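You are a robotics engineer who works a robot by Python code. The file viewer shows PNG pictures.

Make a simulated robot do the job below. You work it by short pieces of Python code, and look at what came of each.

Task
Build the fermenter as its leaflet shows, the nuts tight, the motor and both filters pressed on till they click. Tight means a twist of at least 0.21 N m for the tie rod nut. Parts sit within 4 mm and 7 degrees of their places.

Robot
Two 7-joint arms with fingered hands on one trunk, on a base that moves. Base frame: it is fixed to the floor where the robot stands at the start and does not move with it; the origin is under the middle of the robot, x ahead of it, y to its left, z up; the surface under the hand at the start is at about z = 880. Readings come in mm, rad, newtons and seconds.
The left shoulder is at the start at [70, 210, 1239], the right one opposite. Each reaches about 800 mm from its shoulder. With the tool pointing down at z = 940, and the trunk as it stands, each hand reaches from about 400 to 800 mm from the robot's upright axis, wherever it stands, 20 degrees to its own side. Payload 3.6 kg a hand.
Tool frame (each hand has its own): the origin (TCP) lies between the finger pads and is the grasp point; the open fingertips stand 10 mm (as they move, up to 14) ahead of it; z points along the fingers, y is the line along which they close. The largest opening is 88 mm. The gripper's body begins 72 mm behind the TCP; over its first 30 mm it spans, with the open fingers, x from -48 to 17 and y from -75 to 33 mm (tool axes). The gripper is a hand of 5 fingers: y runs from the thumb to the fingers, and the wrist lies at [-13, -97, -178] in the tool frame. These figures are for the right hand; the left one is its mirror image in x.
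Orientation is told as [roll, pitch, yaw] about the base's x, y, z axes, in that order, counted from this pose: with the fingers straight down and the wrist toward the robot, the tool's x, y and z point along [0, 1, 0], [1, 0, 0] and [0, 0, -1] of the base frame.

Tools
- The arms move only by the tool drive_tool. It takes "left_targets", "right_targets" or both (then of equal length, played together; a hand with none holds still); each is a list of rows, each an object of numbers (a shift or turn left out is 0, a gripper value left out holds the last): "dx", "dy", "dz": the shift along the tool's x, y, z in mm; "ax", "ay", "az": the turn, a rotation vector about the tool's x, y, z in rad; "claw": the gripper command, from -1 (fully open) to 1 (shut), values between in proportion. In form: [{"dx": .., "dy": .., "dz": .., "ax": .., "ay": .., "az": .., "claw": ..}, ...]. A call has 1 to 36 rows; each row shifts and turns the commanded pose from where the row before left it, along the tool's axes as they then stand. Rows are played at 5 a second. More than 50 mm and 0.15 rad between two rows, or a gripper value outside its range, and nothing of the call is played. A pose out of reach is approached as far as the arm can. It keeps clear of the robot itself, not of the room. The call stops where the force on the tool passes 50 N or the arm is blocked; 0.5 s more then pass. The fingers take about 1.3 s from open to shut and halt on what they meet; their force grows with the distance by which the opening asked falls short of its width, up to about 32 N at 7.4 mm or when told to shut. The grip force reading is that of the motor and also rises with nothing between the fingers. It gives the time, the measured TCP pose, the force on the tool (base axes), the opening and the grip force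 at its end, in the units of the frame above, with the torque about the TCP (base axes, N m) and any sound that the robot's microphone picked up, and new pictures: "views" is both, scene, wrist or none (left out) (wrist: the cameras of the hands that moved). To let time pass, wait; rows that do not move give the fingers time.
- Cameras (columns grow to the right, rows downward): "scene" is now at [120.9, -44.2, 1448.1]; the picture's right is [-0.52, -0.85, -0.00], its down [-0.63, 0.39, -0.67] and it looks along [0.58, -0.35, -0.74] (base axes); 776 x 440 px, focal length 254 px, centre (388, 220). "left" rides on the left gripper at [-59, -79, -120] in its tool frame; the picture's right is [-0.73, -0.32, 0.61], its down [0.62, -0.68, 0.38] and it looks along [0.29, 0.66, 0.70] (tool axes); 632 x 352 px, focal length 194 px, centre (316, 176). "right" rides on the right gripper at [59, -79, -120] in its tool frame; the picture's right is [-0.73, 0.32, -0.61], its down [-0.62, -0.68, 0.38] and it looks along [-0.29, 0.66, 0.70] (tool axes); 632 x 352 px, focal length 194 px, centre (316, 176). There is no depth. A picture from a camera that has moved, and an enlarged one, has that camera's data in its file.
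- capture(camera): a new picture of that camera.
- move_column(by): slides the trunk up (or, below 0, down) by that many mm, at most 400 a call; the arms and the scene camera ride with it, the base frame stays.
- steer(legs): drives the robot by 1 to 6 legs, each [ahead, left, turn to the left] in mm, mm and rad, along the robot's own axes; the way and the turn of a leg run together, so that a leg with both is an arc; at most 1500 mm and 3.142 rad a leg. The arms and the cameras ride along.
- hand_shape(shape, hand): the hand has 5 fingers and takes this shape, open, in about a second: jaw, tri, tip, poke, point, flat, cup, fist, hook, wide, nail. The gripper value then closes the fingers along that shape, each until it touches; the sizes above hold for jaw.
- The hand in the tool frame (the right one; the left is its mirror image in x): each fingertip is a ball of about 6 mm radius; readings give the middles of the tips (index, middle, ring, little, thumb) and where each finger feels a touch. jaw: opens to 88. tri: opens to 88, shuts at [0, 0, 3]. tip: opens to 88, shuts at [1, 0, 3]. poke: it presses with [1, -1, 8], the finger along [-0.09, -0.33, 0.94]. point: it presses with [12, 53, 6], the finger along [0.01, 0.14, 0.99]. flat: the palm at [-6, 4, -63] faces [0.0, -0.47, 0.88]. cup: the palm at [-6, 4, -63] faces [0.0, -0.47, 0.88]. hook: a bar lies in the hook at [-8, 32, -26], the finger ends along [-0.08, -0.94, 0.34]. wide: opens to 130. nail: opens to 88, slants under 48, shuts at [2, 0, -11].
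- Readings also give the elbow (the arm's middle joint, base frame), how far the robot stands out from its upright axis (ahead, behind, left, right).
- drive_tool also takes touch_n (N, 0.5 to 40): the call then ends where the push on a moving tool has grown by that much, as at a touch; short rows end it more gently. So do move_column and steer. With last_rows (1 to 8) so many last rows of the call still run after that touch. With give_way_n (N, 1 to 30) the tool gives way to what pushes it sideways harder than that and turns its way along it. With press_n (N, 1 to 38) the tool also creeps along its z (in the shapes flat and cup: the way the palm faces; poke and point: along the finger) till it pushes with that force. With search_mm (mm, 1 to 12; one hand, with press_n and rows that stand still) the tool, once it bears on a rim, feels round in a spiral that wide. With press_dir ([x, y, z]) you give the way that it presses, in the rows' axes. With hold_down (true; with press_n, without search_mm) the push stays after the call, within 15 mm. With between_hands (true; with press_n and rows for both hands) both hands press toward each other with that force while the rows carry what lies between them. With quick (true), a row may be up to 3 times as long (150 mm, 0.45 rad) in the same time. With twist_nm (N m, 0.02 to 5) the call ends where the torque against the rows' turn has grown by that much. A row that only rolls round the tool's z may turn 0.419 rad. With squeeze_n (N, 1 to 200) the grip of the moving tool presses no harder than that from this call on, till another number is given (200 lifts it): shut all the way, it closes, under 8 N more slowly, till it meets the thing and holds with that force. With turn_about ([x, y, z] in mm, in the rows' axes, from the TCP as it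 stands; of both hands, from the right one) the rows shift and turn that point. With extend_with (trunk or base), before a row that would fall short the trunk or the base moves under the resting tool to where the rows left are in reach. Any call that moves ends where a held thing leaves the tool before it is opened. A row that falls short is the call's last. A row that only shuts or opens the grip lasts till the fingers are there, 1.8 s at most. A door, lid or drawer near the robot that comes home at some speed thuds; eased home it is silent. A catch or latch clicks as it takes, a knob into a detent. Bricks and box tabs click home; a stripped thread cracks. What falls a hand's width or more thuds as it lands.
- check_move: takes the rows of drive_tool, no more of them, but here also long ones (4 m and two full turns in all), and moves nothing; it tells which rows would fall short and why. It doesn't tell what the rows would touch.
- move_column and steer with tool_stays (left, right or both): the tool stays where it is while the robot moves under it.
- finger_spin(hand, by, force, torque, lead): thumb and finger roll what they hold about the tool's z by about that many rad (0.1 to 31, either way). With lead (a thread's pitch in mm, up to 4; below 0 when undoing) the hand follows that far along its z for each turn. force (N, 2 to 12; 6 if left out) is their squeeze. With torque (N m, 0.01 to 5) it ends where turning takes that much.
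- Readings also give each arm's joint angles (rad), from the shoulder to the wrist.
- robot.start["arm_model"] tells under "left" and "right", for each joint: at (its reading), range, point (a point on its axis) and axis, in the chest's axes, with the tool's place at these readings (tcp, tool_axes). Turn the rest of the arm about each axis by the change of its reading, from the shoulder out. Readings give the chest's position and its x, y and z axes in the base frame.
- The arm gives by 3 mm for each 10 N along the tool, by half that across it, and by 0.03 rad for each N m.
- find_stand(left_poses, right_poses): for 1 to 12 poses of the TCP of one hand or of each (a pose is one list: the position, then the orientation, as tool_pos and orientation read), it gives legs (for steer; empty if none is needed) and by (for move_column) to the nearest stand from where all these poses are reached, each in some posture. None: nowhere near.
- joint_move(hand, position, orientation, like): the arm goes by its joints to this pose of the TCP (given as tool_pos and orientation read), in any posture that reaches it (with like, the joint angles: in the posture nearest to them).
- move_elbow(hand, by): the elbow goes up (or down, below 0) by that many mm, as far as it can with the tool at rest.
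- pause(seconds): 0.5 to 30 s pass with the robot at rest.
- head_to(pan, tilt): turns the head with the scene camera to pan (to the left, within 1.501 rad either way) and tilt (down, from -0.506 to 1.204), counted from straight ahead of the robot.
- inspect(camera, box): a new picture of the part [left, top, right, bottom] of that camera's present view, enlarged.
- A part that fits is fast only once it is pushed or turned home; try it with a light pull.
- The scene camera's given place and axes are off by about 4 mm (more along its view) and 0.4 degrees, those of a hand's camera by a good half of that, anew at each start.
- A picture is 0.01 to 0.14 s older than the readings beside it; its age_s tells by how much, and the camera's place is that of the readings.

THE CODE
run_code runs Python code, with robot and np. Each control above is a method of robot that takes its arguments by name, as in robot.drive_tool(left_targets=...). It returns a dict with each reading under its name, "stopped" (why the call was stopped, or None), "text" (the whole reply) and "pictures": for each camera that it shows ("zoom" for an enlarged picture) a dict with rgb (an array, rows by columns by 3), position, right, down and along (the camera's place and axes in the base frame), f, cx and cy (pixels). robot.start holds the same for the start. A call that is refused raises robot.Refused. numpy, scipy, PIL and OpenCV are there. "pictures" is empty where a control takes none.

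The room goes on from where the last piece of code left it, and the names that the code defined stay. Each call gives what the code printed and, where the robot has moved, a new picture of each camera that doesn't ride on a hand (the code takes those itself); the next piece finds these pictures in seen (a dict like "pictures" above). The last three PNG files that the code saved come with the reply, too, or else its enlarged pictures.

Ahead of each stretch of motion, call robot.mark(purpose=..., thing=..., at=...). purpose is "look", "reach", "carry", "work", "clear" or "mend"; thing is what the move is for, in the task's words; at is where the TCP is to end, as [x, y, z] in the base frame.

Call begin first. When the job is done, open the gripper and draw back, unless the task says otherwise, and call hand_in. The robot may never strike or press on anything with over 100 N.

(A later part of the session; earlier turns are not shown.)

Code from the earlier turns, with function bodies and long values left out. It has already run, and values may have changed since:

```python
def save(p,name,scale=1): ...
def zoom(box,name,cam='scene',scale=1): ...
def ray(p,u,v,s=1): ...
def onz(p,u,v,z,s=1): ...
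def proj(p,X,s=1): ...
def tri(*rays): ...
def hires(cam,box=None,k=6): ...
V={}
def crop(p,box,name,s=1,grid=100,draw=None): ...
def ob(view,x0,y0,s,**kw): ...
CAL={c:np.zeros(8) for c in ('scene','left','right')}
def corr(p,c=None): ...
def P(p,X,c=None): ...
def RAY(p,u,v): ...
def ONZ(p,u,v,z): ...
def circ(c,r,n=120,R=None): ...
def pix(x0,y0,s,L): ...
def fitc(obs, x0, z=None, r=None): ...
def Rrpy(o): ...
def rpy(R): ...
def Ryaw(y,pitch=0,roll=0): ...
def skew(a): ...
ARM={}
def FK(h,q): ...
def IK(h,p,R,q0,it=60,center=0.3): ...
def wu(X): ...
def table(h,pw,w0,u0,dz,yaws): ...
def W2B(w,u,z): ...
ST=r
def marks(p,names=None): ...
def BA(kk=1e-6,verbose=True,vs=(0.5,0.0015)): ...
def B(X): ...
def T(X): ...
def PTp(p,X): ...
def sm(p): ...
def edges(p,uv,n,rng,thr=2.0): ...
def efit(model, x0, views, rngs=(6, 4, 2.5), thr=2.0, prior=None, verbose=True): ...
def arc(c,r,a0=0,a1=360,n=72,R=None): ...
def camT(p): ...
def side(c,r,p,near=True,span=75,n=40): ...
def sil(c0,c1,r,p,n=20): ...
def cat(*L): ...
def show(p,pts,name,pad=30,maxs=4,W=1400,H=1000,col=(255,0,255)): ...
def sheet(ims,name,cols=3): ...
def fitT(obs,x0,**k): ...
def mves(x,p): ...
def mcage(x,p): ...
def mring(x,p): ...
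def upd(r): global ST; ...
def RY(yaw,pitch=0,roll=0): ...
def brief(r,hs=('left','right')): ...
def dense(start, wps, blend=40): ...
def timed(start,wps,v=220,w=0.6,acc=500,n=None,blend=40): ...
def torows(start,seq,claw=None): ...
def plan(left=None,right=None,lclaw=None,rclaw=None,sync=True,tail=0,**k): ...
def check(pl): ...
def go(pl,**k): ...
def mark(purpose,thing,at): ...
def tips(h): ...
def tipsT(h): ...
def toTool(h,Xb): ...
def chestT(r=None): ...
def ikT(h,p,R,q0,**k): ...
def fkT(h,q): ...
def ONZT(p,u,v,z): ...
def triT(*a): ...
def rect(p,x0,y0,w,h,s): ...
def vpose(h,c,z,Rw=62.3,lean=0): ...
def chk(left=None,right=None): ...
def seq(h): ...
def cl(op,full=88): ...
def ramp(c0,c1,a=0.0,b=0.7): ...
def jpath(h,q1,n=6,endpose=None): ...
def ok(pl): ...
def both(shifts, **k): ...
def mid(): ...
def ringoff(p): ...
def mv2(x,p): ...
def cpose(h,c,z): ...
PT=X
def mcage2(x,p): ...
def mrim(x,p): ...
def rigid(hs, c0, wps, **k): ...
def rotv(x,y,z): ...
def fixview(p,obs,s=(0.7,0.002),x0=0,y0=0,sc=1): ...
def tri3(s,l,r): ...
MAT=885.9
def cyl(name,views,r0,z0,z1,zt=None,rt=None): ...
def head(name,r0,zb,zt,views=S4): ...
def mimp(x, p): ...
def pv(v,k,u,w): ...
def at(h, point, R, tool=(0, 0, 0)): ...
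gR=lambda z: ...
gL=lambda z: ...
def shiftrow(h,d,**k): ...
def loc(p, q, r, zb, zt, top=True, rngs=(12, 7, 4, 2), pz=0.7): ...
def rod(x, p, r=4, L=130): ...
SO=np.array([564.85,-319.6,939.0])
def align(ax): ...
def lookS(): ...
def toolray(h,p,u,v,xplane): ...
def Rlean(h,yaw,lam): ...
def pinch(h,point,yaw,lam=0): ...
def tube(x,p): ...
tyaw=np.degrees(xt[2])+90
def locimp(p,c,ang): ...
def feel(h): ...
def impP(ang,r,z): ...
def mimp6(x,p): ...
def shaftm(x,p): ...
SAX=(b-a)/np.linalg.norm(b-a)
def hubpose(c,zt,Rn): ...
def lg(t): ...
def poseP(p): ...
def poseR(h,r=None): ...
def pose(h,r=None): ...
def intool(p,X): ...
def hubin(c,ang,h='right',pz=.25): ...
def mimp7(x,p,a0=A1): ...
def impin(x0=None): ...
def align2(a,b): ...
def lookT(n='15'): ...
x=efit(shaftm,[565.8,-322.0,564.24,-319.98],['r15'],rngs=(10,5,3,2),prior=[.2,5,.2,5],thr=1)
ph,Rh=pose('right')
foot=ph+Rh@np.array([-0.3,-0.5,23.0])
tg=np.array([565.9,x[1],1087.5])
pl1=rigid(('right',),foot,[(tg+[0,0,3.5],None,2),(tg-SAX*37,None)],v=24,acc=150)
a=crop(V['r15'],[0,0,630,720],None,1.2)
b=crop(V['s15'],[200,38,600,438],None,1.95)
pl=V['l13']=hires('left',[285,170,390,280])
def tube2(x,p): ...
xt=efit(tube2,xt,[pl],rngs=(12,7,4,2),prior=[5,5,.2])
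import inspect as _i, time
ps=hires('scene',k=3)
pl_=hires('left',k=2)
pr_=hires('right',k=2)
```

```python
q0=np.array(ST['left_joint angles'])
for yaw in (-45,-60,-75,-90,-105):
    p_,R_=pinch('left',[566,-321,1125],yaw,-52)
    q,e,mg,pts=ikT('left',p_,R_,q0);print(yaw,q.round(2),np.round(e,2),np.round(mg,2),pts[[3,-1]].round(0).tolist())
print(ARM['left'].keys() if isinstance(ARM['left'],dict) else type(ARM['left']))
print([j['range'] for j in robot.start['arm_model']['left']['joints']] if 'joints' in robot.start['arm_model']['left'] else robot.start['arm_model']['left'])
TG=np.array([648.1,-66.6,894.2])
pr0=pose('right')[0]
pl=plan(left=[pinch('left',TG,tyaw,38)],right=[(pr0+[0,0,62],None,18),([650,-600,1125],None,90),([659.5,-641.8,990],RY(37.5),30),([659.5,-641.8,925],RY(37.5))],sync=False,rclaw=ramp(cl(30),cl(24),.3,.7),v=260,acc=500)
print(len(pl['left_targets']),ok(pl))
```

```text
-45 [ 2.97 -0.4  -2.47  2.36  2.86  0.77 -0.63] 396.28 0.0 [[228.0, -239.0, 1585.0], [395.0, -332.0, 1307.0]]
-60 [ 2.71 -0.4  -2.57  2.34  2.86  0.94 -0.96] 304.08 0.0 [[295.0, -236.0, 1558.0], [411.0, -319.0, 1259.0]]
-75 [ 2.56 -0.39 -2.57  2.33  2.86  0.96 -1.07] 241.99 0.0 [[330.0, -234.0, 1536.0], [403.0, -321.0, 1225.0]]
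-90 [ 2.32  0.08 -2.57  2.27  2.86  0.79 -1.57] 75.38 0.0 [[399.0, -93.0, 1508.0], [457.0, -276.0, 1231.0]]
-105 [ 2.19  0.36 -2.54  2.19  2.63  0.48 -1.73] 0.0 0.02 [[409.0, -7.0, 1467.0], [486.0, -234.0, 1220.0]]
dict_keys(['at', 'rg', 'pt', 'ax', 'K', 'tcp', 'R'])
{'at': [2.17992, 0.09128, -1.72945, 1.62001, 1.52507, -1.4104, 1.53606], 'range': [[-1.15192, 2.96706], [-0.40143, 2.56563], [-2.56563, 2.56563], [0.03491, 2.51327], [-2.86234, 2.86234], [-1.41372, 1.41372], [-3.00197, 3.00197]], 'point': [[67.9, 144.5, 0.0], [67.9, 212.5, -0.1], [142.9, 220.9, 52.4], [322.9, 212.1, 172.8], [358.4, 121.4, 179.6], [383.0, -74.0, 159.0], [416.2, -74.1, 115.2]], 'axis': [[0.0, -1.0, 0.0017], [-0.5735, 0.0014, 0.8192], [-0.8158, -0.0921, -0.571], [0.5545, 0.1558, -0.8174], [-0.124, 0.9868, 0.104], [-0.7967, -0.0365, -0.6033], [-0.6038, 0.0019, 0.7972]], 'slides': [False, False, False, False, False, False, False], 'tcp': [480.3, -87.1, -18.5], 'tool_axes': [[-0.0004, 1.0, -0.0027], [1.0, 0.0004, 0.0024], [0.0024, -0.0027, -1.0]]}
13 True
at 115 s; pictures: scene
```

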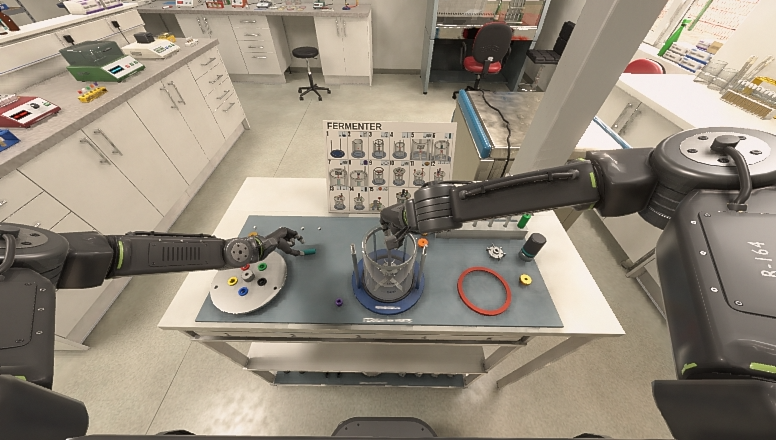

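```python
def bestik(h,p_,R_,q0=None,n=12):
    q0=np.array(ST[h+'_joint angles']) if q0 is None else q0
    rs=np.random.RandomState(0);out=[]
    for i in range(n):
        q,e,mg,pts=ikT(h,p_,R_,q0+(0 if i==0 else rs.normal(0,0.5,7)))
        if e<1 and np.abs(q-q0).max()<2.6: out.append((mg,q,pts))
    if not out: return None
    return max(out,key=lambda t:t[0])
for lam in (-52,-40,-30):
  for yaw in (-75,-90,-105,-120,-135,-150):
    b=bestik('left',*pinch('left',[566,-321,1125],yaw,lam),n=5)
    print(lam,yaw,None if b is None else (round(b[0],2),b[1].round(2).tolist(),b[2][3].round(0).tolist()))
for lam in (-38,-20,0,38,50,60):
    b=bestik('left',*pinch('left',TG,11,lam),n=5)
    print('pick',lam,None if b is None else (round(b[0],2),b[1].round(2).tolist(),b[2][3].round(0).tolist()))
```

```text
-52 -75 (np.float64(0.25), [1.78, 0.43, -2.04, 2.26, 0.31, -1.14, 0.69], [442.0, 4.0, 1365.0])
-52 -90 (np.float64(0.25), [1.58, 0.65, -1.85, 2.26, 0.34, -0.85, 0.26], [418.0, 61.0, 1312.0])
-52 -105 (np.float64(0.32), [1.52, 0.76, -1.76, 2.19, 0.62, -0.53, -0.21], [398.0, 88.0, 1297.0])
-52 -120 (np.float64(0.44), [1.46, 0.8, -1.68, 2.07, 1.42, -0.39, -1.15], [388.0, 98.0, 1287.0])
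-52 -135 (np.float64(0.6), [1.13, 0.75, -1.25, 1.91, 1.86, -0.77, -1.82], [380.0, 87.0, 1222.0])
-52 -150 (np.float64(0.65), [1.66, 0.67, -1.92, 1.72, -0.41, 0.75, 0.56], [413.0, 67.0, 1331.0])
-40 -75 (np.float64(0.31), [1.78, 0.5, -1.94, 2.2, 0.58, -0.98, 0.58], [434.0, 23.0, 1364.0])
-40 -90 (np.float64(0.34), [1.64, 0.64, -1.81, 2.18, 0.72, -0.75, 0.13], [418.0, 60.0, 1329.0])
-40 -105 (np.float64(0.41), [1.56, 0.72, -1.71, 2.1, 1.12, -0.59, -0.48], [406.0, 78.0, 1309.0])
-40 -120 (np.float64(0.53), [1.4, 0.73, -1.51, 1.98, 1.62, -0.67, -1.19], [400.0, 82.0, 1276.0])
-40 -135 (np.float64(0.52), [1.3, 0.68, -1.37, 1.83, 1.92, -0.9, -1.67], [404.0, 70.0, 1254.0])
-40 -150 (np.float64(0.52), [1.81, 0.55, -2.05, 1.65, -0.39, 0.83, 0.73], [427.0, 37.0, 1368.0])
-30 -75 (np.float64(0.38), [1.76, 0.54, -1.87, 2.13, 0.83, -0.87, 0.44], [430.0, 34.0, 1360.0])
-30 -90 (np.float64(0.43), [1.66, 0.63, -1.77, 2.08, 1.06, -0.72, -0.05], [420.0, 57.0, 1335.0])
-30 -105 (np.float64(0.52), [1.63, 0.66, -1.74, 1.99, 1.47, -0.63, -0.64], [415.0, 65.0, 1328.0])
-30 -120 (np.float64(0.59), [1.45, 0.66, -1.51, 1.87, 1.77, -0.83, -1.19], [414.0, 64.0, 1286.0])
-30 -135 (np.float64(0.42), [1.43, 0.61, -1.48, 1.73, 2.02, -1.0, -1.59], [422.0, 50.0, 1282.0])
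-30 -150 (np.float64(0.26), [1.5, 0.53, -1.56, 1.56, 2.23, -1.16, -1.94], [434.0, 29.0, 1297.0])
pick -38 (np.float64(0.09), [1.41, 0.35, -2.28, 1.35, 0.72, -1.32, 1.47], [445.0, -18.0, 1249.0])
pick -20 (np.float64(0.24), [1.29, 0.62, -1.99, 1.5, 0.55, -1.18, 1.46], [409.0, 54.0, 1233.0])
pick 0 (np.float64(0.52), [1.13, 0.82, -1.73, 1.58, 0.5, -0.89, 1.46], [362.0, 103.0, 1215.0])
pick 38 (np.float64(0.51), [1.23, 0.92, -2.06, 1.42, 2.19, 0.13, 0.23], [345.0, 127.0, 1235.0])
pick 50 (np.float64(1.03), [0.37, 0.8, -0.7, 1.3, 1.82, -0.38, 0.03], [258.0, 103.0, 1112.0])
pick 60 (np.float64(0.86), [0.9, 0.9, -1.71, 1.16, 0.69, 0.44, 1.77], [320.0, 120.0, 1180.0])
at 115 s; pictures: none, as the robot has not moved
```

```python
def chkq(left=None,right=None):
    pl={}
    for h,w in (('left',left),('right',right)):
        if w is not None: pl[h+'_targets']=torows(pose(h),w)
    return robot.check_move(**pl)
for yaw in (-80,-95,-110):
    w=[pinch('left',TG,11,38),pinch('left',TG+[0,0,60],11,38),pinch('left',[640,-90,1060],-10,0),pinch('left',[600,-200,1150],-45,-30),pinch('left',[566,-321,1135],yaw,-52),pinch('left',[566,-321,1089],yaw,-52)]
    r=chkq(left=w);print(yaw,r['text'])
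```

```text
-80 left hand would fall short: row 3, 4, 5, 6 (row 3: joint 3, 5 at its end (1 is at the shoulder); short by 84.0 mm and 0.576 rad; another posture of the arm reaches the last pose; with extend_with the robot looks for a place from which the rows are in reach)
left fingertips at the last pose, as now bent (base frame): [[453.0, -486.0, 1090.0], [427.0, -459.0, 1122.0], [431.0, -457.0, 1136.0], [432.0, -456.0, 1148.0], [457.0, -444.0, 1090.0]]
-95 left hand would fall short: row 3, 4, 5 (row 3: joint 3, 5 at its end (1 is at the shoulder); short by 84.0 mm and 0.576 rad; another posture of the arm reaches the last pose; with extend_with the robot looks for a place from which the rows are in reach)
left fingertips at the last pose, as now bent (base frame): [[448.0, -485.0, 1090.0], [429.0, -452.0, 1122.0], [434.0, -451.0, 1136.0], [435.0, -450.0, 1148.0], [462.0, -445.0, 1090.0]]
-110 left hand would fall short: row 3, 4, 5 (row 3: joint 3, 5 at its end (1 is at the shoulder); short by 84.0 mm and 0.576 rad; another posture of the arm reaches the last pose; with extend_with the robot looks for a place from which the rows are in reach)
left fingertips at the last pose, as now bent (base frame): [[443.0, -482.0, 1090.0], [433.0, -446.0, 1122.0], [438.0, -445.0, 1136.0], [440.0, -445.0, 1148.0], [467.0, -448.0, 1090.0]]
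at 115 s; pictures: scene
```

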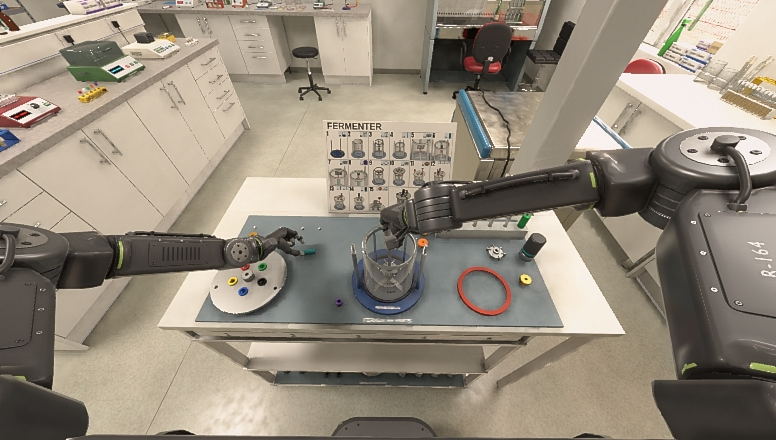

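```python
def jseq(h,qa,qb,n,off=0):
    return [(fkT(h,qa+(qb-qa)*t)[0]+off,fkT(h,qa+(qb-qa)*t)[1],40) for t in np.linspace(0,1,n+1)[1:]]
q0=np.array(ST['left_joint angles'])
qa=ikT('left',*pinch('left',TG+[0,0,50],11,38),q0,center=0)[0];print(qa)
for yaw in (-80,-95,-110):
    qb=bestik('left',*pinch('left',[566,-321,1140],yaw,-52),q0=np.array([1.58,0.65,-1.85,2.26,0.34,-0.85,0.26]),n=1)[1]
    s_=jseq('left',qa,qb,10)
    print(yaw,qb.round(2));print([(x[0].round(0).tolist(),np.degrees(rpy(x[1])).round(0).tolist()) for x in s_])
    w=[pinch('left',TG,11,38),pinch('left',TG+[0,0,50],11,38)]+[x[:2] for x in s_]+[pinch('left',[566,-321,1089],yaw,-52)]
    r=chkq(left=w);print(r['text'].split('\n')[0])
```

```text
[ 1.57  0.92 -2.4   1.57  2.27  0.19  0.32]
-80 [ 1.58  0.57 -1.79  2.28  0.36 -1.11  0.37]
[([620.0, -125.0, 953.0], [-35.0, 0.0, -5.0]), ([589.0, -171.0, 961.0], [-31.0, 1.0, -19.0]), ([562.0, -203.0, 968.0], [-25.0, 1.0, -33.0]), ([541.0, -225.0, 975.0], [-18.0, 1.0, -46.0]), ([530.0, -240.0, 985.0], [-8.0, 2.0, -56.0]), ([529.0, -253.0, 999.0], [2.0, 3.0, -65.0]), ([536.0, -267.0, 1020.0], [14.0, 4.0, -71.0]), ([547.0, -283.0, 1051.0], [26.0, 4.0, -76.0]), ([558.0, -302.0, 1091.0], [39.0, 3.0, -78.0]), ([564.0, -321.0, 1142.0], [52.0, 0.0, -80.0])]
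left hand would fall short: row 12 (row 12: the arm would meet the other arm; short by 8.0 mm and 0.035 rad; another posture of the arm reaches the last pose; with extend_with the robot looks for a place from which the rows are in reach)
-95 [ 1.45  0.71 -1.65  2.26  0.51 -0.8  -0.03]
[([625.0, -120.0, 955.0], [-35.0, -2.0, -4.0]), ([601.0, -165.0, 966.0], [-31.0, -4.0, -18.0]), ([578.0, -200.0, 977.0], [-25.0, -6.0, -32.0]), ([559.0, -226.0, 988.0], [-18.0, -8.0, -45.0]), ([547.0, -247.0, 1001.0], [-8.0, -9.0, -58.0]), ([542.0, -264.0, 1016.0], [2.0, -9.0, -69.0]), ([543.0, -279.0, 1037.0], [14.0, -8.0, -79.0]), ([549.0, -294.0, 1064.0], [26.0, -5.0, -87.0]), ([557.0, -308.0, 1099.0], [39.0, -2.0, -92.0]), ([564.0, -321.0, 1142.0], [52.0, 0.0, -95.0])]
every row is in reach
-110 [ 1.59  0.78 -1.79  2.17  0.84 -0.43 -0.41]
[([635.0, -110.0, 960.0], [-35.0, -4.0, -2.0]), ([621.0, -149.0, 975.0], [-30.0, -8.0, -16.0]), ([607.0, -182.0, 991.0], [-24.0, -12.0, -29.0]), ([594.0, -210.0, 1007.0], [-15.0, -16.0, -43.0]), ([583.0, -234.0, 1024.0], [-6.0, -18.0, -56.0]), ([575.0, -254.0, 1042.0], [5.0, -18.0, -70.0]), ([569.0, -273.0, 1062.0], [17.0, -16.0, -83.0]), ([566.0, -289.0, 1085.0], [29.0, -12.0, -94.0]), ([565.0, -305.0, 1111.0], [41.0, -7.0, -103.0]), ([564.0, -320.0, 1142.0], [52.0, 0.0, -110.0])]
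every row is in reach
at 115 s; pictures: scene
```

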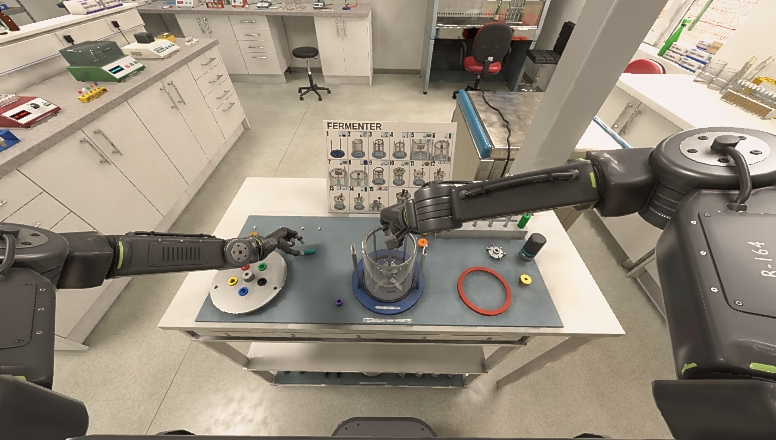

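```python
def carryT(yaw):
    return [pinch('left',TG+[0,0,30],11,38),pinch('left',[625,-100,965],-20,31),pinch('left',[590,-130,1020],-48,17),pinch('left',[570,-150,1110],-72,-10),pinch('left',[565,-220,1150],yaw+8,-35),pinch('left',[566,-321,1135],yaw,-52)]
for yaw in (-90,-100):
    r=chkq(left=[pinch('left',TG,11,38)]+carryT(yaw)+[pinch('left',[566,-321,1089],yaw,-52)]);print(r['text'].split('\n')[0])
```

```text
every row is in reach
every row is in reach
at 115 s; pictures: scene
```

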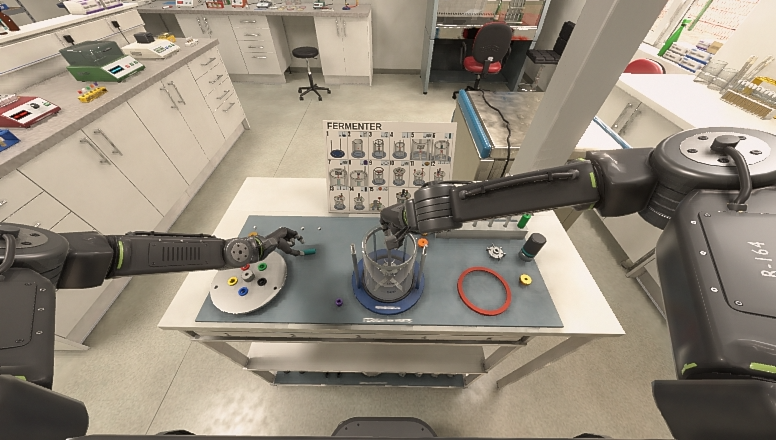

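```python
pr0=pose('right')[0]
pl=plan(left=[pinch('left',TG,tyaw,38)],right=[(pr0+[0,0,62],None,18),([650,-600,1125],None,90),([659.5,-641.8,990],RY(37.5),30),([659.5,-641.8,925],RY(37.5))],sync=False,rclaw=ramp(cl(30),cl(24),.3,.7),v=240,acc=400)
mark('reach','teal spacer',pinch('left',TG,tyaw,38)[0])
r=go(pl)
print(tipsT('left')[[0,4]])
p=V['l20']=hires('left',[260,160,400,290])
xt2=efit(tube2,xt,[p],rngs=(10,6,3,2),prior=[3,3,.05])
crop(p,[0,0,840,780],'a.png',1.2,draw=[(PTp(p,tube2(xt2,p)[0]),(255,0,255)),(PTp(p,tipsT('left')),(0,255,0))])
```

```text
t 119.7 stopped: None
  left [648.29 -64.77 898.95] [-38.13   0.02  11.16] F [0.32 0.71 4.2 ] M [-0.03  0.07  0.01] w 31.7 gf 0.2 q [ 1.31  0.91 -2.18  1.43  2.05  0.17  0.43]
  right [ 660.   -640.47  926.41] [ 0.11 -0.24 37.46] F [-0.69 -0.51  1.  ] M [0.05 0.   0.02] w 24.2 gf 0.1 q [ 1.34  0.97 -1.94  1.28  2.11 -0.41 -0.73]
  > left_touch: [-, -, -, -, [5.1, -22.7, 8.4]]
  > left joints allow a turn about the tool's z of: [0.0, 0.0]
  > right joints allow a turn about the tool's z of: [0.0, -0.873]
[[669.34 -61.94 897.29]
 [627.17 -69.31 897.85]]
  n 70 inl 0.83 med 0.61 [650.63 -76.79  -1.37]
at 120 s; pictures: scene, a.png
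```

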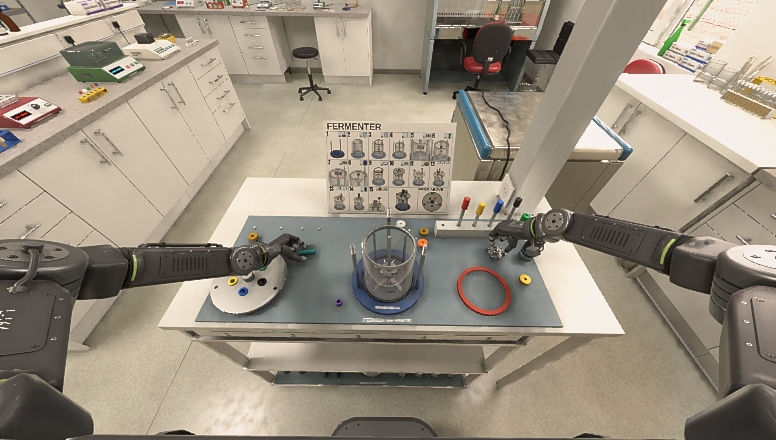

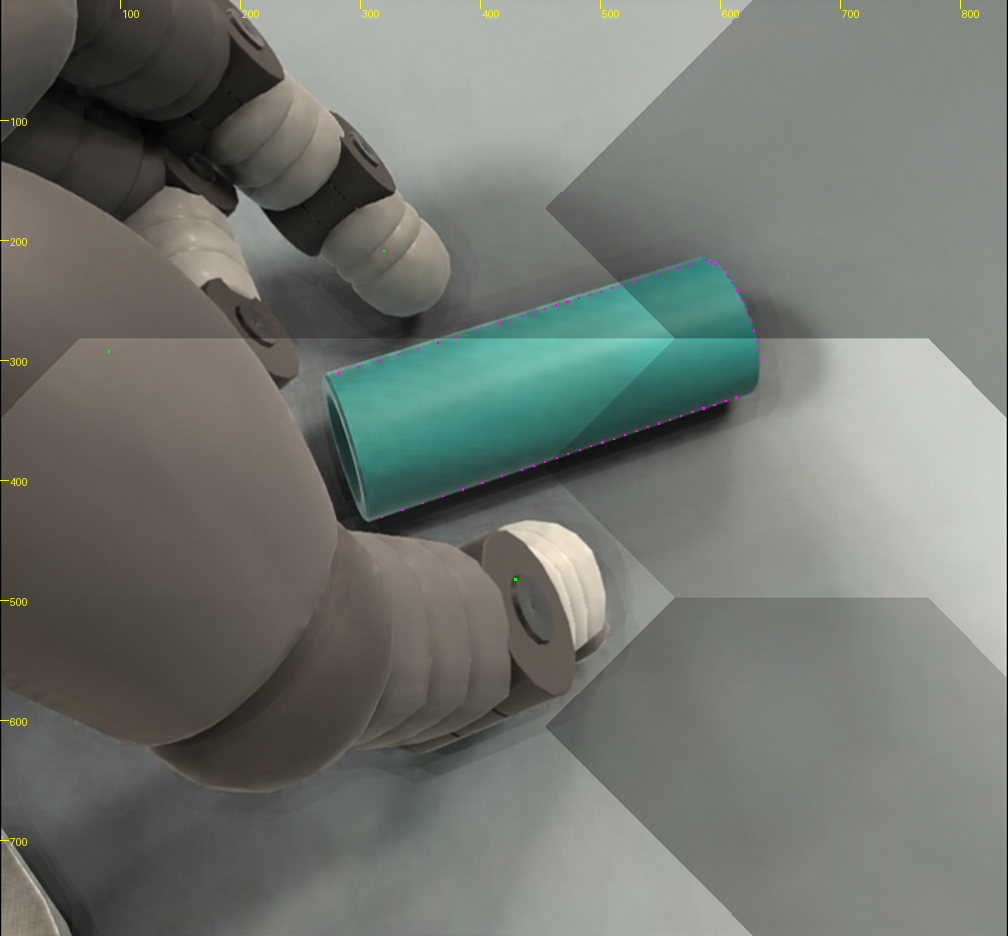

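```python
r=go(dict(left_targets=[dict(claw=1.0),dict(claw=1.0)]),squeeze_n=7)
feel('left')
p=V['l21']=hires('left',[260,160,400,290],k=4)
crop(p,[0,0,560,520],'a.png',1.7,draw=[(PTp(p,tipsT('left')),(0,255,0))])
```

```text
t 121.7 stopped: None
  left [646.64 -64.63 898.75] [-38.1   -0.06  11.27] F [-0.41  0.71  3.2 ] M [-0.02  0.03  0.01] w 8.9 gf 6.8 q [ 1.3   0.91 -2.18  1.43  2.06  0.18  0.42]
  > left_mean force: [-0.93, 1.63, 4.43]
  > left_touch: [[-0.8, 4.9, 4.6], -, -, -, [-0.1, -11.7, 5.2]]
  > right_mean force: [-0.11, -0.03, -0.2]
  > left joints allow a turn about the tool's z of: [0.0, 0.0]
  tips [[-1.1, 8.5, 3.2], [-1.8, -13.7, 2.9]]
at 122 s; pictures: scene, a.png
```

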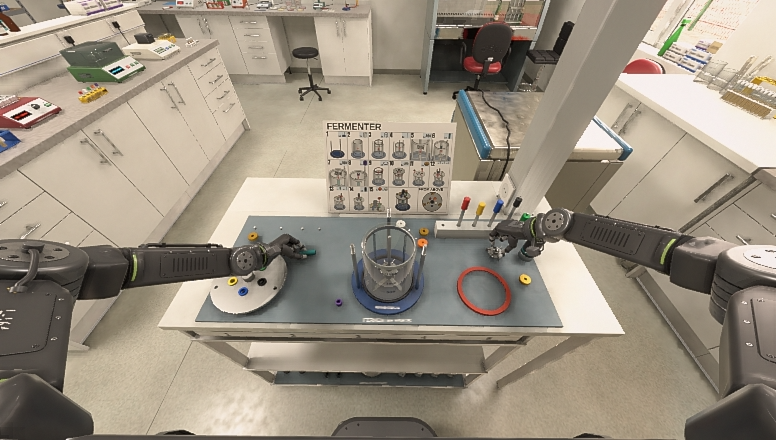

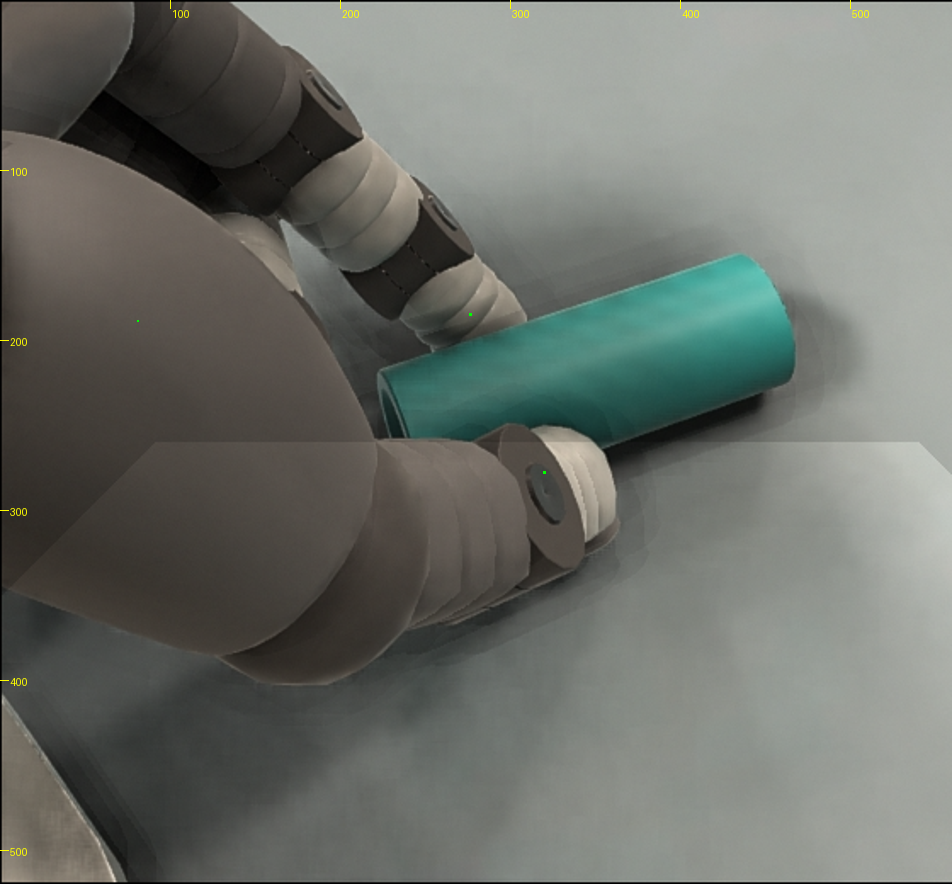

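```python
p0,R0_=pose('left')
mark('carry','teal spacer',pinch('left',[566,-321,1135],-95,-52)[0])
r=go(plan(left=[(p0+[0,0,22],None)],v=50,acc=120))
feel('left')
p=V['l22']=hires('left',[260,160,400,290],k=4)
crop(p,[0,0,560,520],'a.png',1.7,draw=[(PTp(p,tipsT('left')),(0,255,0))])
```

```text
t 123.3 stopped: None
  left [647.67 -66.04 920.2 ] [-38.04  -0.04  11.14] F [ 0.26 -0.55 -0.9 ] M [-0.02 -0.01 -0.01] w 9.1 gf 3.2 q [ 1.42  0.92 -2.29  1.5   2.17  0.19  0.36]
  > left_touch: [[-1.1, 3.7, 4.0], -, -, -, [-1.1, -12.0, 3.3]]
  > left joints allow a turn about the tool's z of: [0.0, 0.0]
  tips [[-1.1, 8.5, 3.2], [-1.4, -15.1, 2.9]]
at 123 s; pictures: scene, a.png
```

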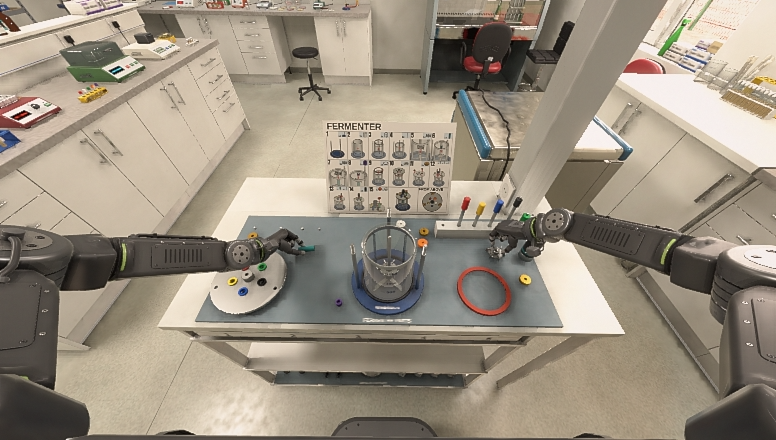

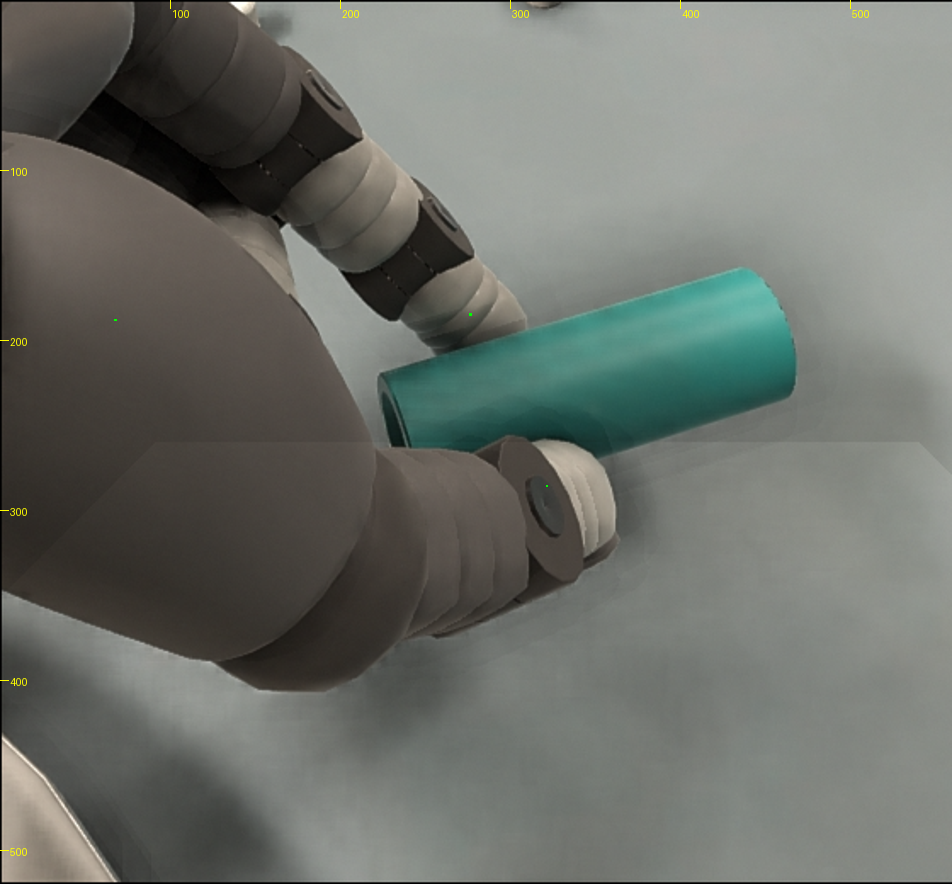

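```python
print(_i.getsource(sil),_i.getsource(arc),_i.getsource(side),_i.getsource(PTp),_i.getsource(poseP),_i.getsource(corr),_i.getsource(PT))
print(CAL)
p=V['l22']=hires('left',[260,160,400,290])
ph,Rh=pose('left')
def frame(d):
    d=np.array(d,float);d/=np.linalg.norm(d);a=np.cross([0.3,0.9,0.1] if abs(d[2])>.7 else [0,0,1.],d);a/=np.linalg.norm(a);return np.array([a,np.cross(d,a),d]).T
def tealT(x):
    # tool frame: pinch point, direction (to the foot), distance to the foot
    d=np.array([-np.cos(x[3]),x[4],np.sin(x[3])]);d/=np.linalg.norm(d);return np.array(x[:3]),d,x[5]
def mteal(x,p,ph=None,Rh=None):
    ph,Rh=pose('left')
    c,d,L=tealT(x);c=ph+Rh@c;d=Rh@d;f=c+d*L;t=f-d*45.4
    F=frame(d);cam=camT(p)
    s1=sil(c+d*9,f-d*1,7.85,p,16)
    s2=sil(t+d*1,c-d*6,7.85,p,6)
    out=[s1,s2]
    for e,sg in ((f,1),(t,-1)):
        v=F.T@(cam-e);a0=np.degrees(np.arctan2(v[1],v[0]));out.append(arc(e,7.85,a0-70,a0+70,14,F))
    return cat(*out)
x0=np.array([-1.1,-4.15,3.65,np.radians(38),0,32])
x1=efit(mteal,x0,[p],rngs=(20,12,6,3,2),prior=[.01,3,3,.1,.1,4],thr=1.5)
crop(p,[0,0,840,780],'a.png',1.2,draw=[(PTp(p,mteal(x1,p)[0]),(255,0,255)),(PTp(p,mteal(x0,p)[0]),(255,255,0)),(PTp(p,tipsT('left')),(0,255,0))])
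```

```text
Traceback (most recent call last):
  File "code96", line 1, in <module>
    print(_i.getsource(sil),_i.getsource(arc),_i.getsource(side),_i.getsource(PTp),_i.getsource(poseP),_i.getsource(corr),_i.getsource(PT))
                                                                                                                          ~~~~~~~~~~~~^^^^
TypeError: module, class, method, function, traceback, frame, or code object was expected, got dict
at 123 s; pictures: none, as the robot has not moved
```

```python
print(CAL)
p=V['l22']=hires('left',[260,160,400,290])
def frame(d):
    d=np.array(d,float);d/=np.linalg.norm(d);a=np.cross([0.3,0.9,0.1] if abs(d[2])>.7 else [0,0,1.],d);a/=np.linalg.norm(a);return np.array([a,np.cross(d,a),d]).T
def tealT(x):
    # tool frame: pinch point, direction (to the foot), distance to the foot
    d=np.array([-np.cos(x[3]),x[4],np.sin(x[3])]);d/=np.linalg.norm(d);return np.array(x[:3]),d,x[5]
def mteal(x,p):
    ph,Rh=pose('left')
    c,d,L=tealT(x);c=ph+Rh@c;d=Rh@d;f=c+d*L;t=f-d*45.4
    F=frame(d);cam=camT(p)
    s1=sil(c+d*9,f-d*1,7.85,p,16)
    s2=sil(t+d*1,c-d*6,7.85,p,6)
    out=[s1,s2]
    for e,sg in ((f,1),(t,-1)):
        v=F.T@(cam-e);a0=np.degrees(np.arctan2(v[1],v[0]));out.append(arc(e,7.85,a0-70,a0+70,14,F))
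    return cat(*out)
x0=np.array([-1.1,-4.15,3.65,np.radians(38),0,32])
x1=efit(mteal,x0,[p],rngs=(20,12,6,3,2),prior=[.01,3,3,.1,.1,4],thr=1.5)
crop(p,[0,0,840,780],'a.png',1.2,draw=[(PTp(p,mteal(x1,p)[0]),(255,0,255)),(PTp(p,mteal(x0,p)[0]),(255,255,0)),(PTp(p,tipsT('left')),(0,255,0))])
```

```text
{'scene': array([-0.56,  1.78, -8.54,  0.01,  0.01, -0.01,  0.  , -0.  ]), 'left': array([ 1.22, -0.53,  4.6 ,  0.  ,  0.  ,  0.  , -0.  , -0.  ]), 'right': array([ 1.71, -2.12,  1.32,  0.  ,  0.  , -0.  ,  0.  ,  0.  ])}
  n 59 inl 1.00 med 0.20 [-1.1  -5.48  1.97  0.7   0.   31.4 ]
at 123 s; pictures: a.png
```

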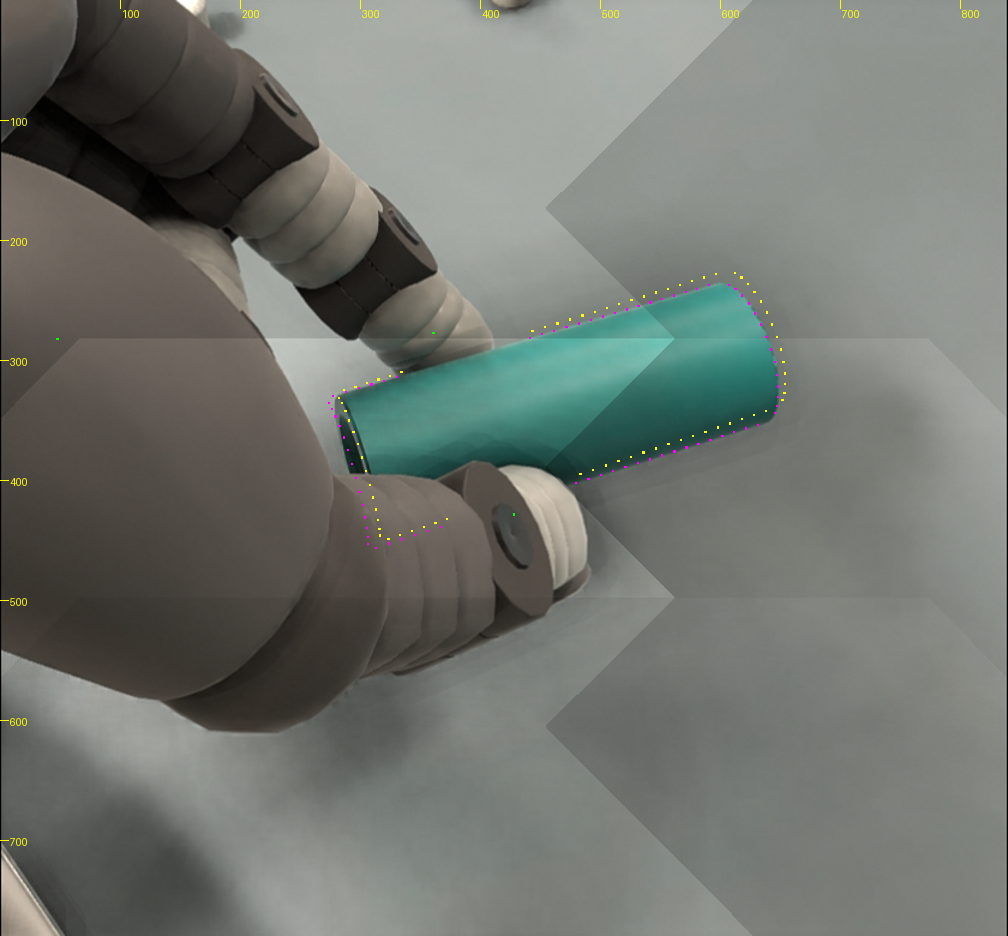

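```python
def tube3(x,p):
    d=np.array([np.cos(x[2]),np.sin(x[2]),0]);c=np.array([x[0],x[1],893.8]);R_=x[3];A=sil(c-d*5,c+d*21,R_,p,20)
    return cat(A,sil(c-d*21,c-d*5,R_,p,12))
efit(tube3,[650.6,-76.8,-1.37,7.85],[V['l20']],rngs=(6,3,2),prior=[3,.01,.05,1],thr=1)
def mtealR(x,p):
    ph,Rh=pose('left')
    c,d,L=tealT(x);c=ph+Rh@c;d=Rh@d;f=c+d*L;R_=x[6]
    F=frame(d);cam=camT(p);v=F.T@(cam-f);a0=np.degrees(np.arctan2(v[1],v[0]))
    return cat(sil(c+d*9,f-d*1,R_,p,16),sil(c-d*12,c-d*4,R_,p,6),arc(f,R_,a0-70,a0+70,14,F))
x2=efit(mtealR,[-1.1,-4.15,3.65,.7,0,32,7.9],[V['l22']],rngs=(12,6,3,2),prior=[.01,.05,.3,.1,.1,4,1],thr=1.5)
V['s20']=p=hires('scene',[340,190,440,300])
xs_=efit(shaftm,[565.8,-320,564.85,-319.6],[p],rngs=(10,6,3,2),prior=[.01,4,.01,2],thr=1)
crop(p,[0,0,774,660],'a.png',1.5,draw=[(PTp(p,shaftm(xs_,p)[0]),(255,0,255)),(PTp(p,np.array([[xs_[0],xs_[1],1087.]])),(0,255,0))])
```

```text
n 64 inl 1.00 med 0.00 [650.89 -76.8   -1.37   8.14]
  n 52 inl 1.00 med 0.07 [-1.1  -4.15  5.08  0.7   0.   30.56  8.  ]
  n 86 inl 0.97 med 0.26 [ 565.8  -319.37  564.85 -319.45]
at 123 s; pictures: a.png
```

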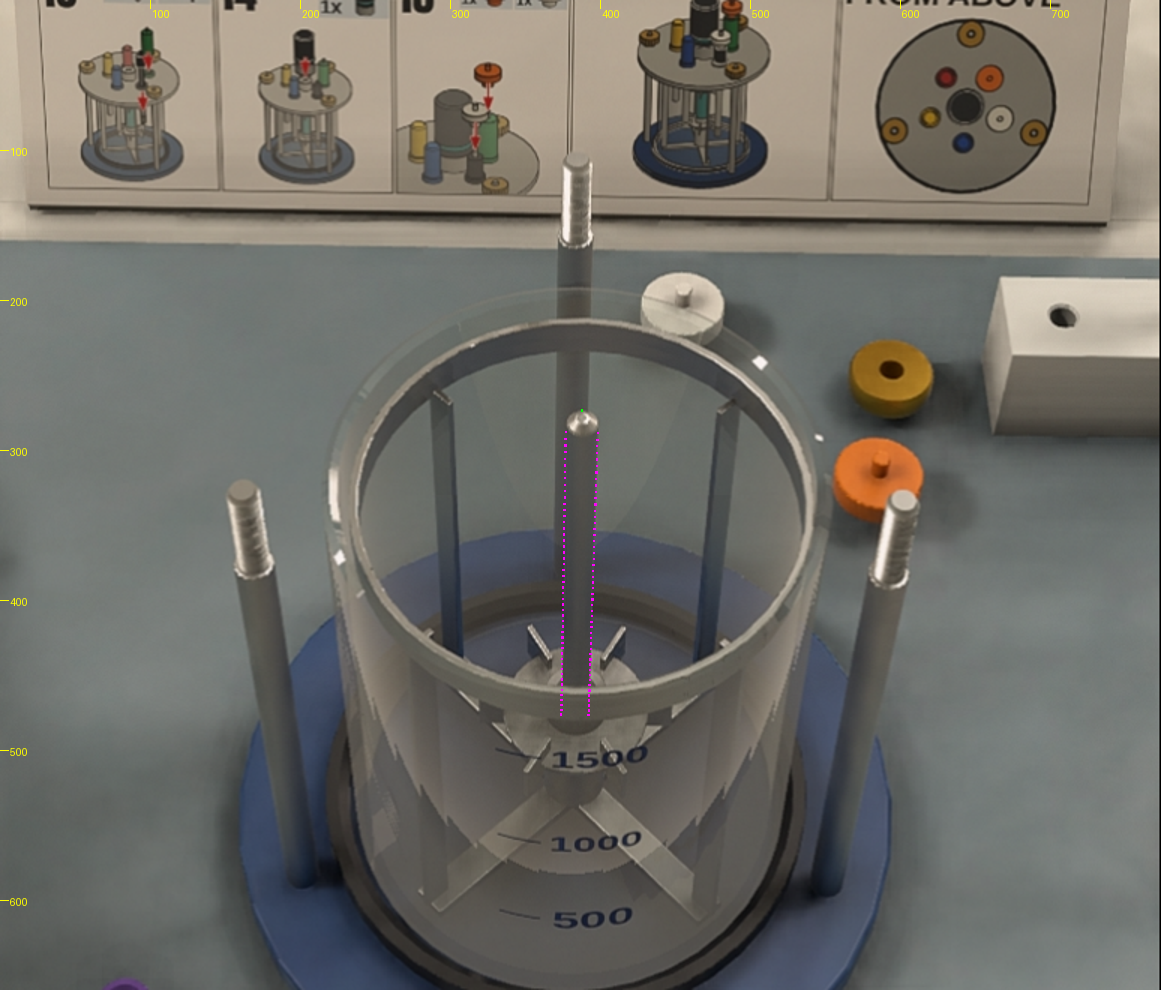

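```python
xte=x2.copy();c_,d_,L_=tealT(xte);TF=c_+d_*L_
Rn=Rlean('left',-95,-50);print(Rn@d_,TF)
end=at('left',[564.5,-319.4,1107],Rn,TF)
w=[(pinch('left',[630,-95,960],-18,31)),pinch('left',[590,-130,1020],-48,17),pinch('left',[570,-150,1115],-72,-10),pinch('left',[565,-220,1165],-87,-35),(end[0]+[0,0,18],Rn,20),end]
pl=plan(left=w,v=200,acc=250,w=0.65);print(len(pl['left_targets']))
if ok(pl):
    mark('carry','teal spacer',end[0]);r=go(pl);feel('left')
    p=V['l23']=hires('left',[260,140,420,300])
    crop(p,[0,0,960,960],'a.png',1.0,draw=[(PTp(p,mtealR(xte,p)[0]),(255,0,255)),(PTp(p,shaftm(xs_,p)[0]),(0,255,0))])
```

```text
[ 0. -0. -1.] [-24.48  -4.11  24.75]
25
t 129.5 stopped: None
  left [ 560.79 -320.9  1141.36] [ 49.9    0.04 -95.24] F [ 0.65  0.29 -0.4 ] M [ 0.02 -0.   -0.03] w 7.4 gf 3.4 q [ 1.38  0.72 -1.55  2.27  0.59 -0.84 -0.12]
  > left_touch: [[-1.3, 3.5, 4.0], -, -, -, [-2.0, -9.9, 2.7]]
  > left joints allow a turn about the tool's z of: [2.967, -2.094]
  tips [[-0.2, 8.4, 3.6], [-2.2, -15.0, 2.7]]
at 130 s; pictures: scene, a.png
```

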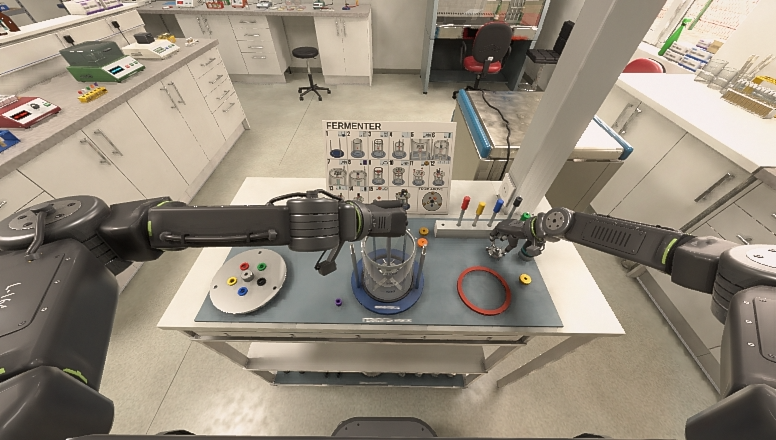

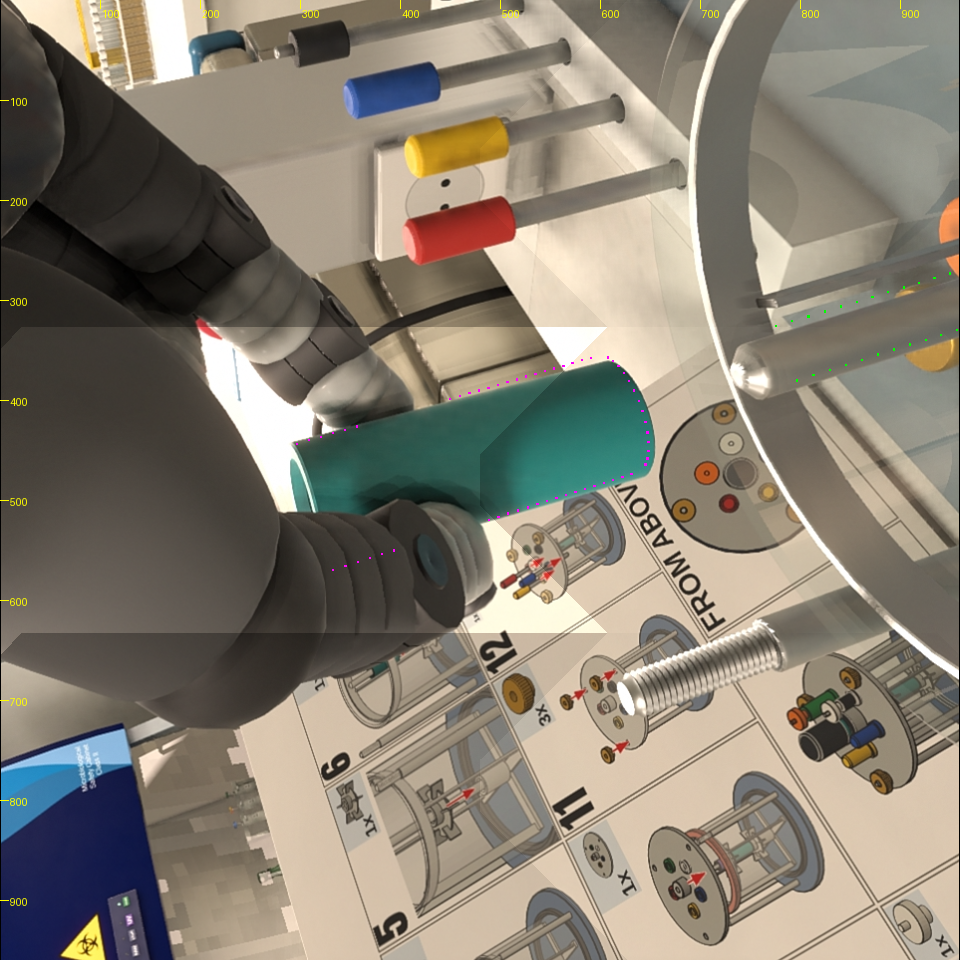

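```python
ph,Rh=pose('left')
pr_=robot.capture(camera='right')['pictures']['right'];pr_=dict(pr_,cam='right');uv=PTp(pr_,np.array([[565,-319.4,1100.]]))[0];print('right cam sees at',uv)
p=V['l23']
xte=efit(mtealR,xte,[p],rngs=(12,6,3,2),prior=[.01,.3,.6,.1,.1,4,.01],thr=1.5)
c_,d_,L_=tealT(xte);TF=c_+d_*L_;print('foot',ph+Rh@TF,'dir',Rh@d_)
def shaftU(x,p):
    a=np.array([564.85,-319.5,SO[2]]);b=np.array([x[0],x[1],1082.]);return cat(sil(a+(b-a)*0.62,a+(b-a)*0.99,x[2],p,40))
p2=V['l24']=hires('left',[370,150,480,230])
xs2=efit(shaftU,[564,-319.4,4],[p2,V['s20']],rngs=(16,8,4,2),prior=[3,3,.01],thr=1)
xs3=efit(shaftU,[xs2[0],xs2[1],4],[p2],rngs=(4,2),prior=[3,.01,.3],thr=1)
ps=V['s21']=hires('scene',[340,190,440,300])
ims=[crop(p,[0,0,960,960],None,.8,draw=[(PTp(p,mtealR(xte,p)[0]),(255,0,255)),(PTp(p,shaftU(xs2,p)[0]),(0,255,0)),(PTp(p,np.array([[xs2[0],xs2[1],z] for z in (1085,1087,1089)])),(255,0,0))]),
     crop(ps,[100,0,700,600],None,1.28,draw=[(PTp(ps,mtealR(xte,ps)[0]),(255,0,255)),(PTp(ps,shaftU(xs2,ps)[0]),(0,255,0))])]
sheet(ims,'a.png',2)
```

```text
right cam sees at [ -452.97 -2517.26]
  n 52 inl 0.98 med 0.22 [-1.1  -4.05  5.23  0.77  0.   31.81  8.  ]
foot [ 566.49 -317.46 1105.41] dir [ 0.06 -0.01 -1.  ]
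  n 147 inl 0.90 med 0.45 [ 567.97 -319.4     4.  ]
  n 74 inl 0.86 med 0.55 [ 567.96 -319.4     4.  ]
at 130 s; pictures: a.png
```

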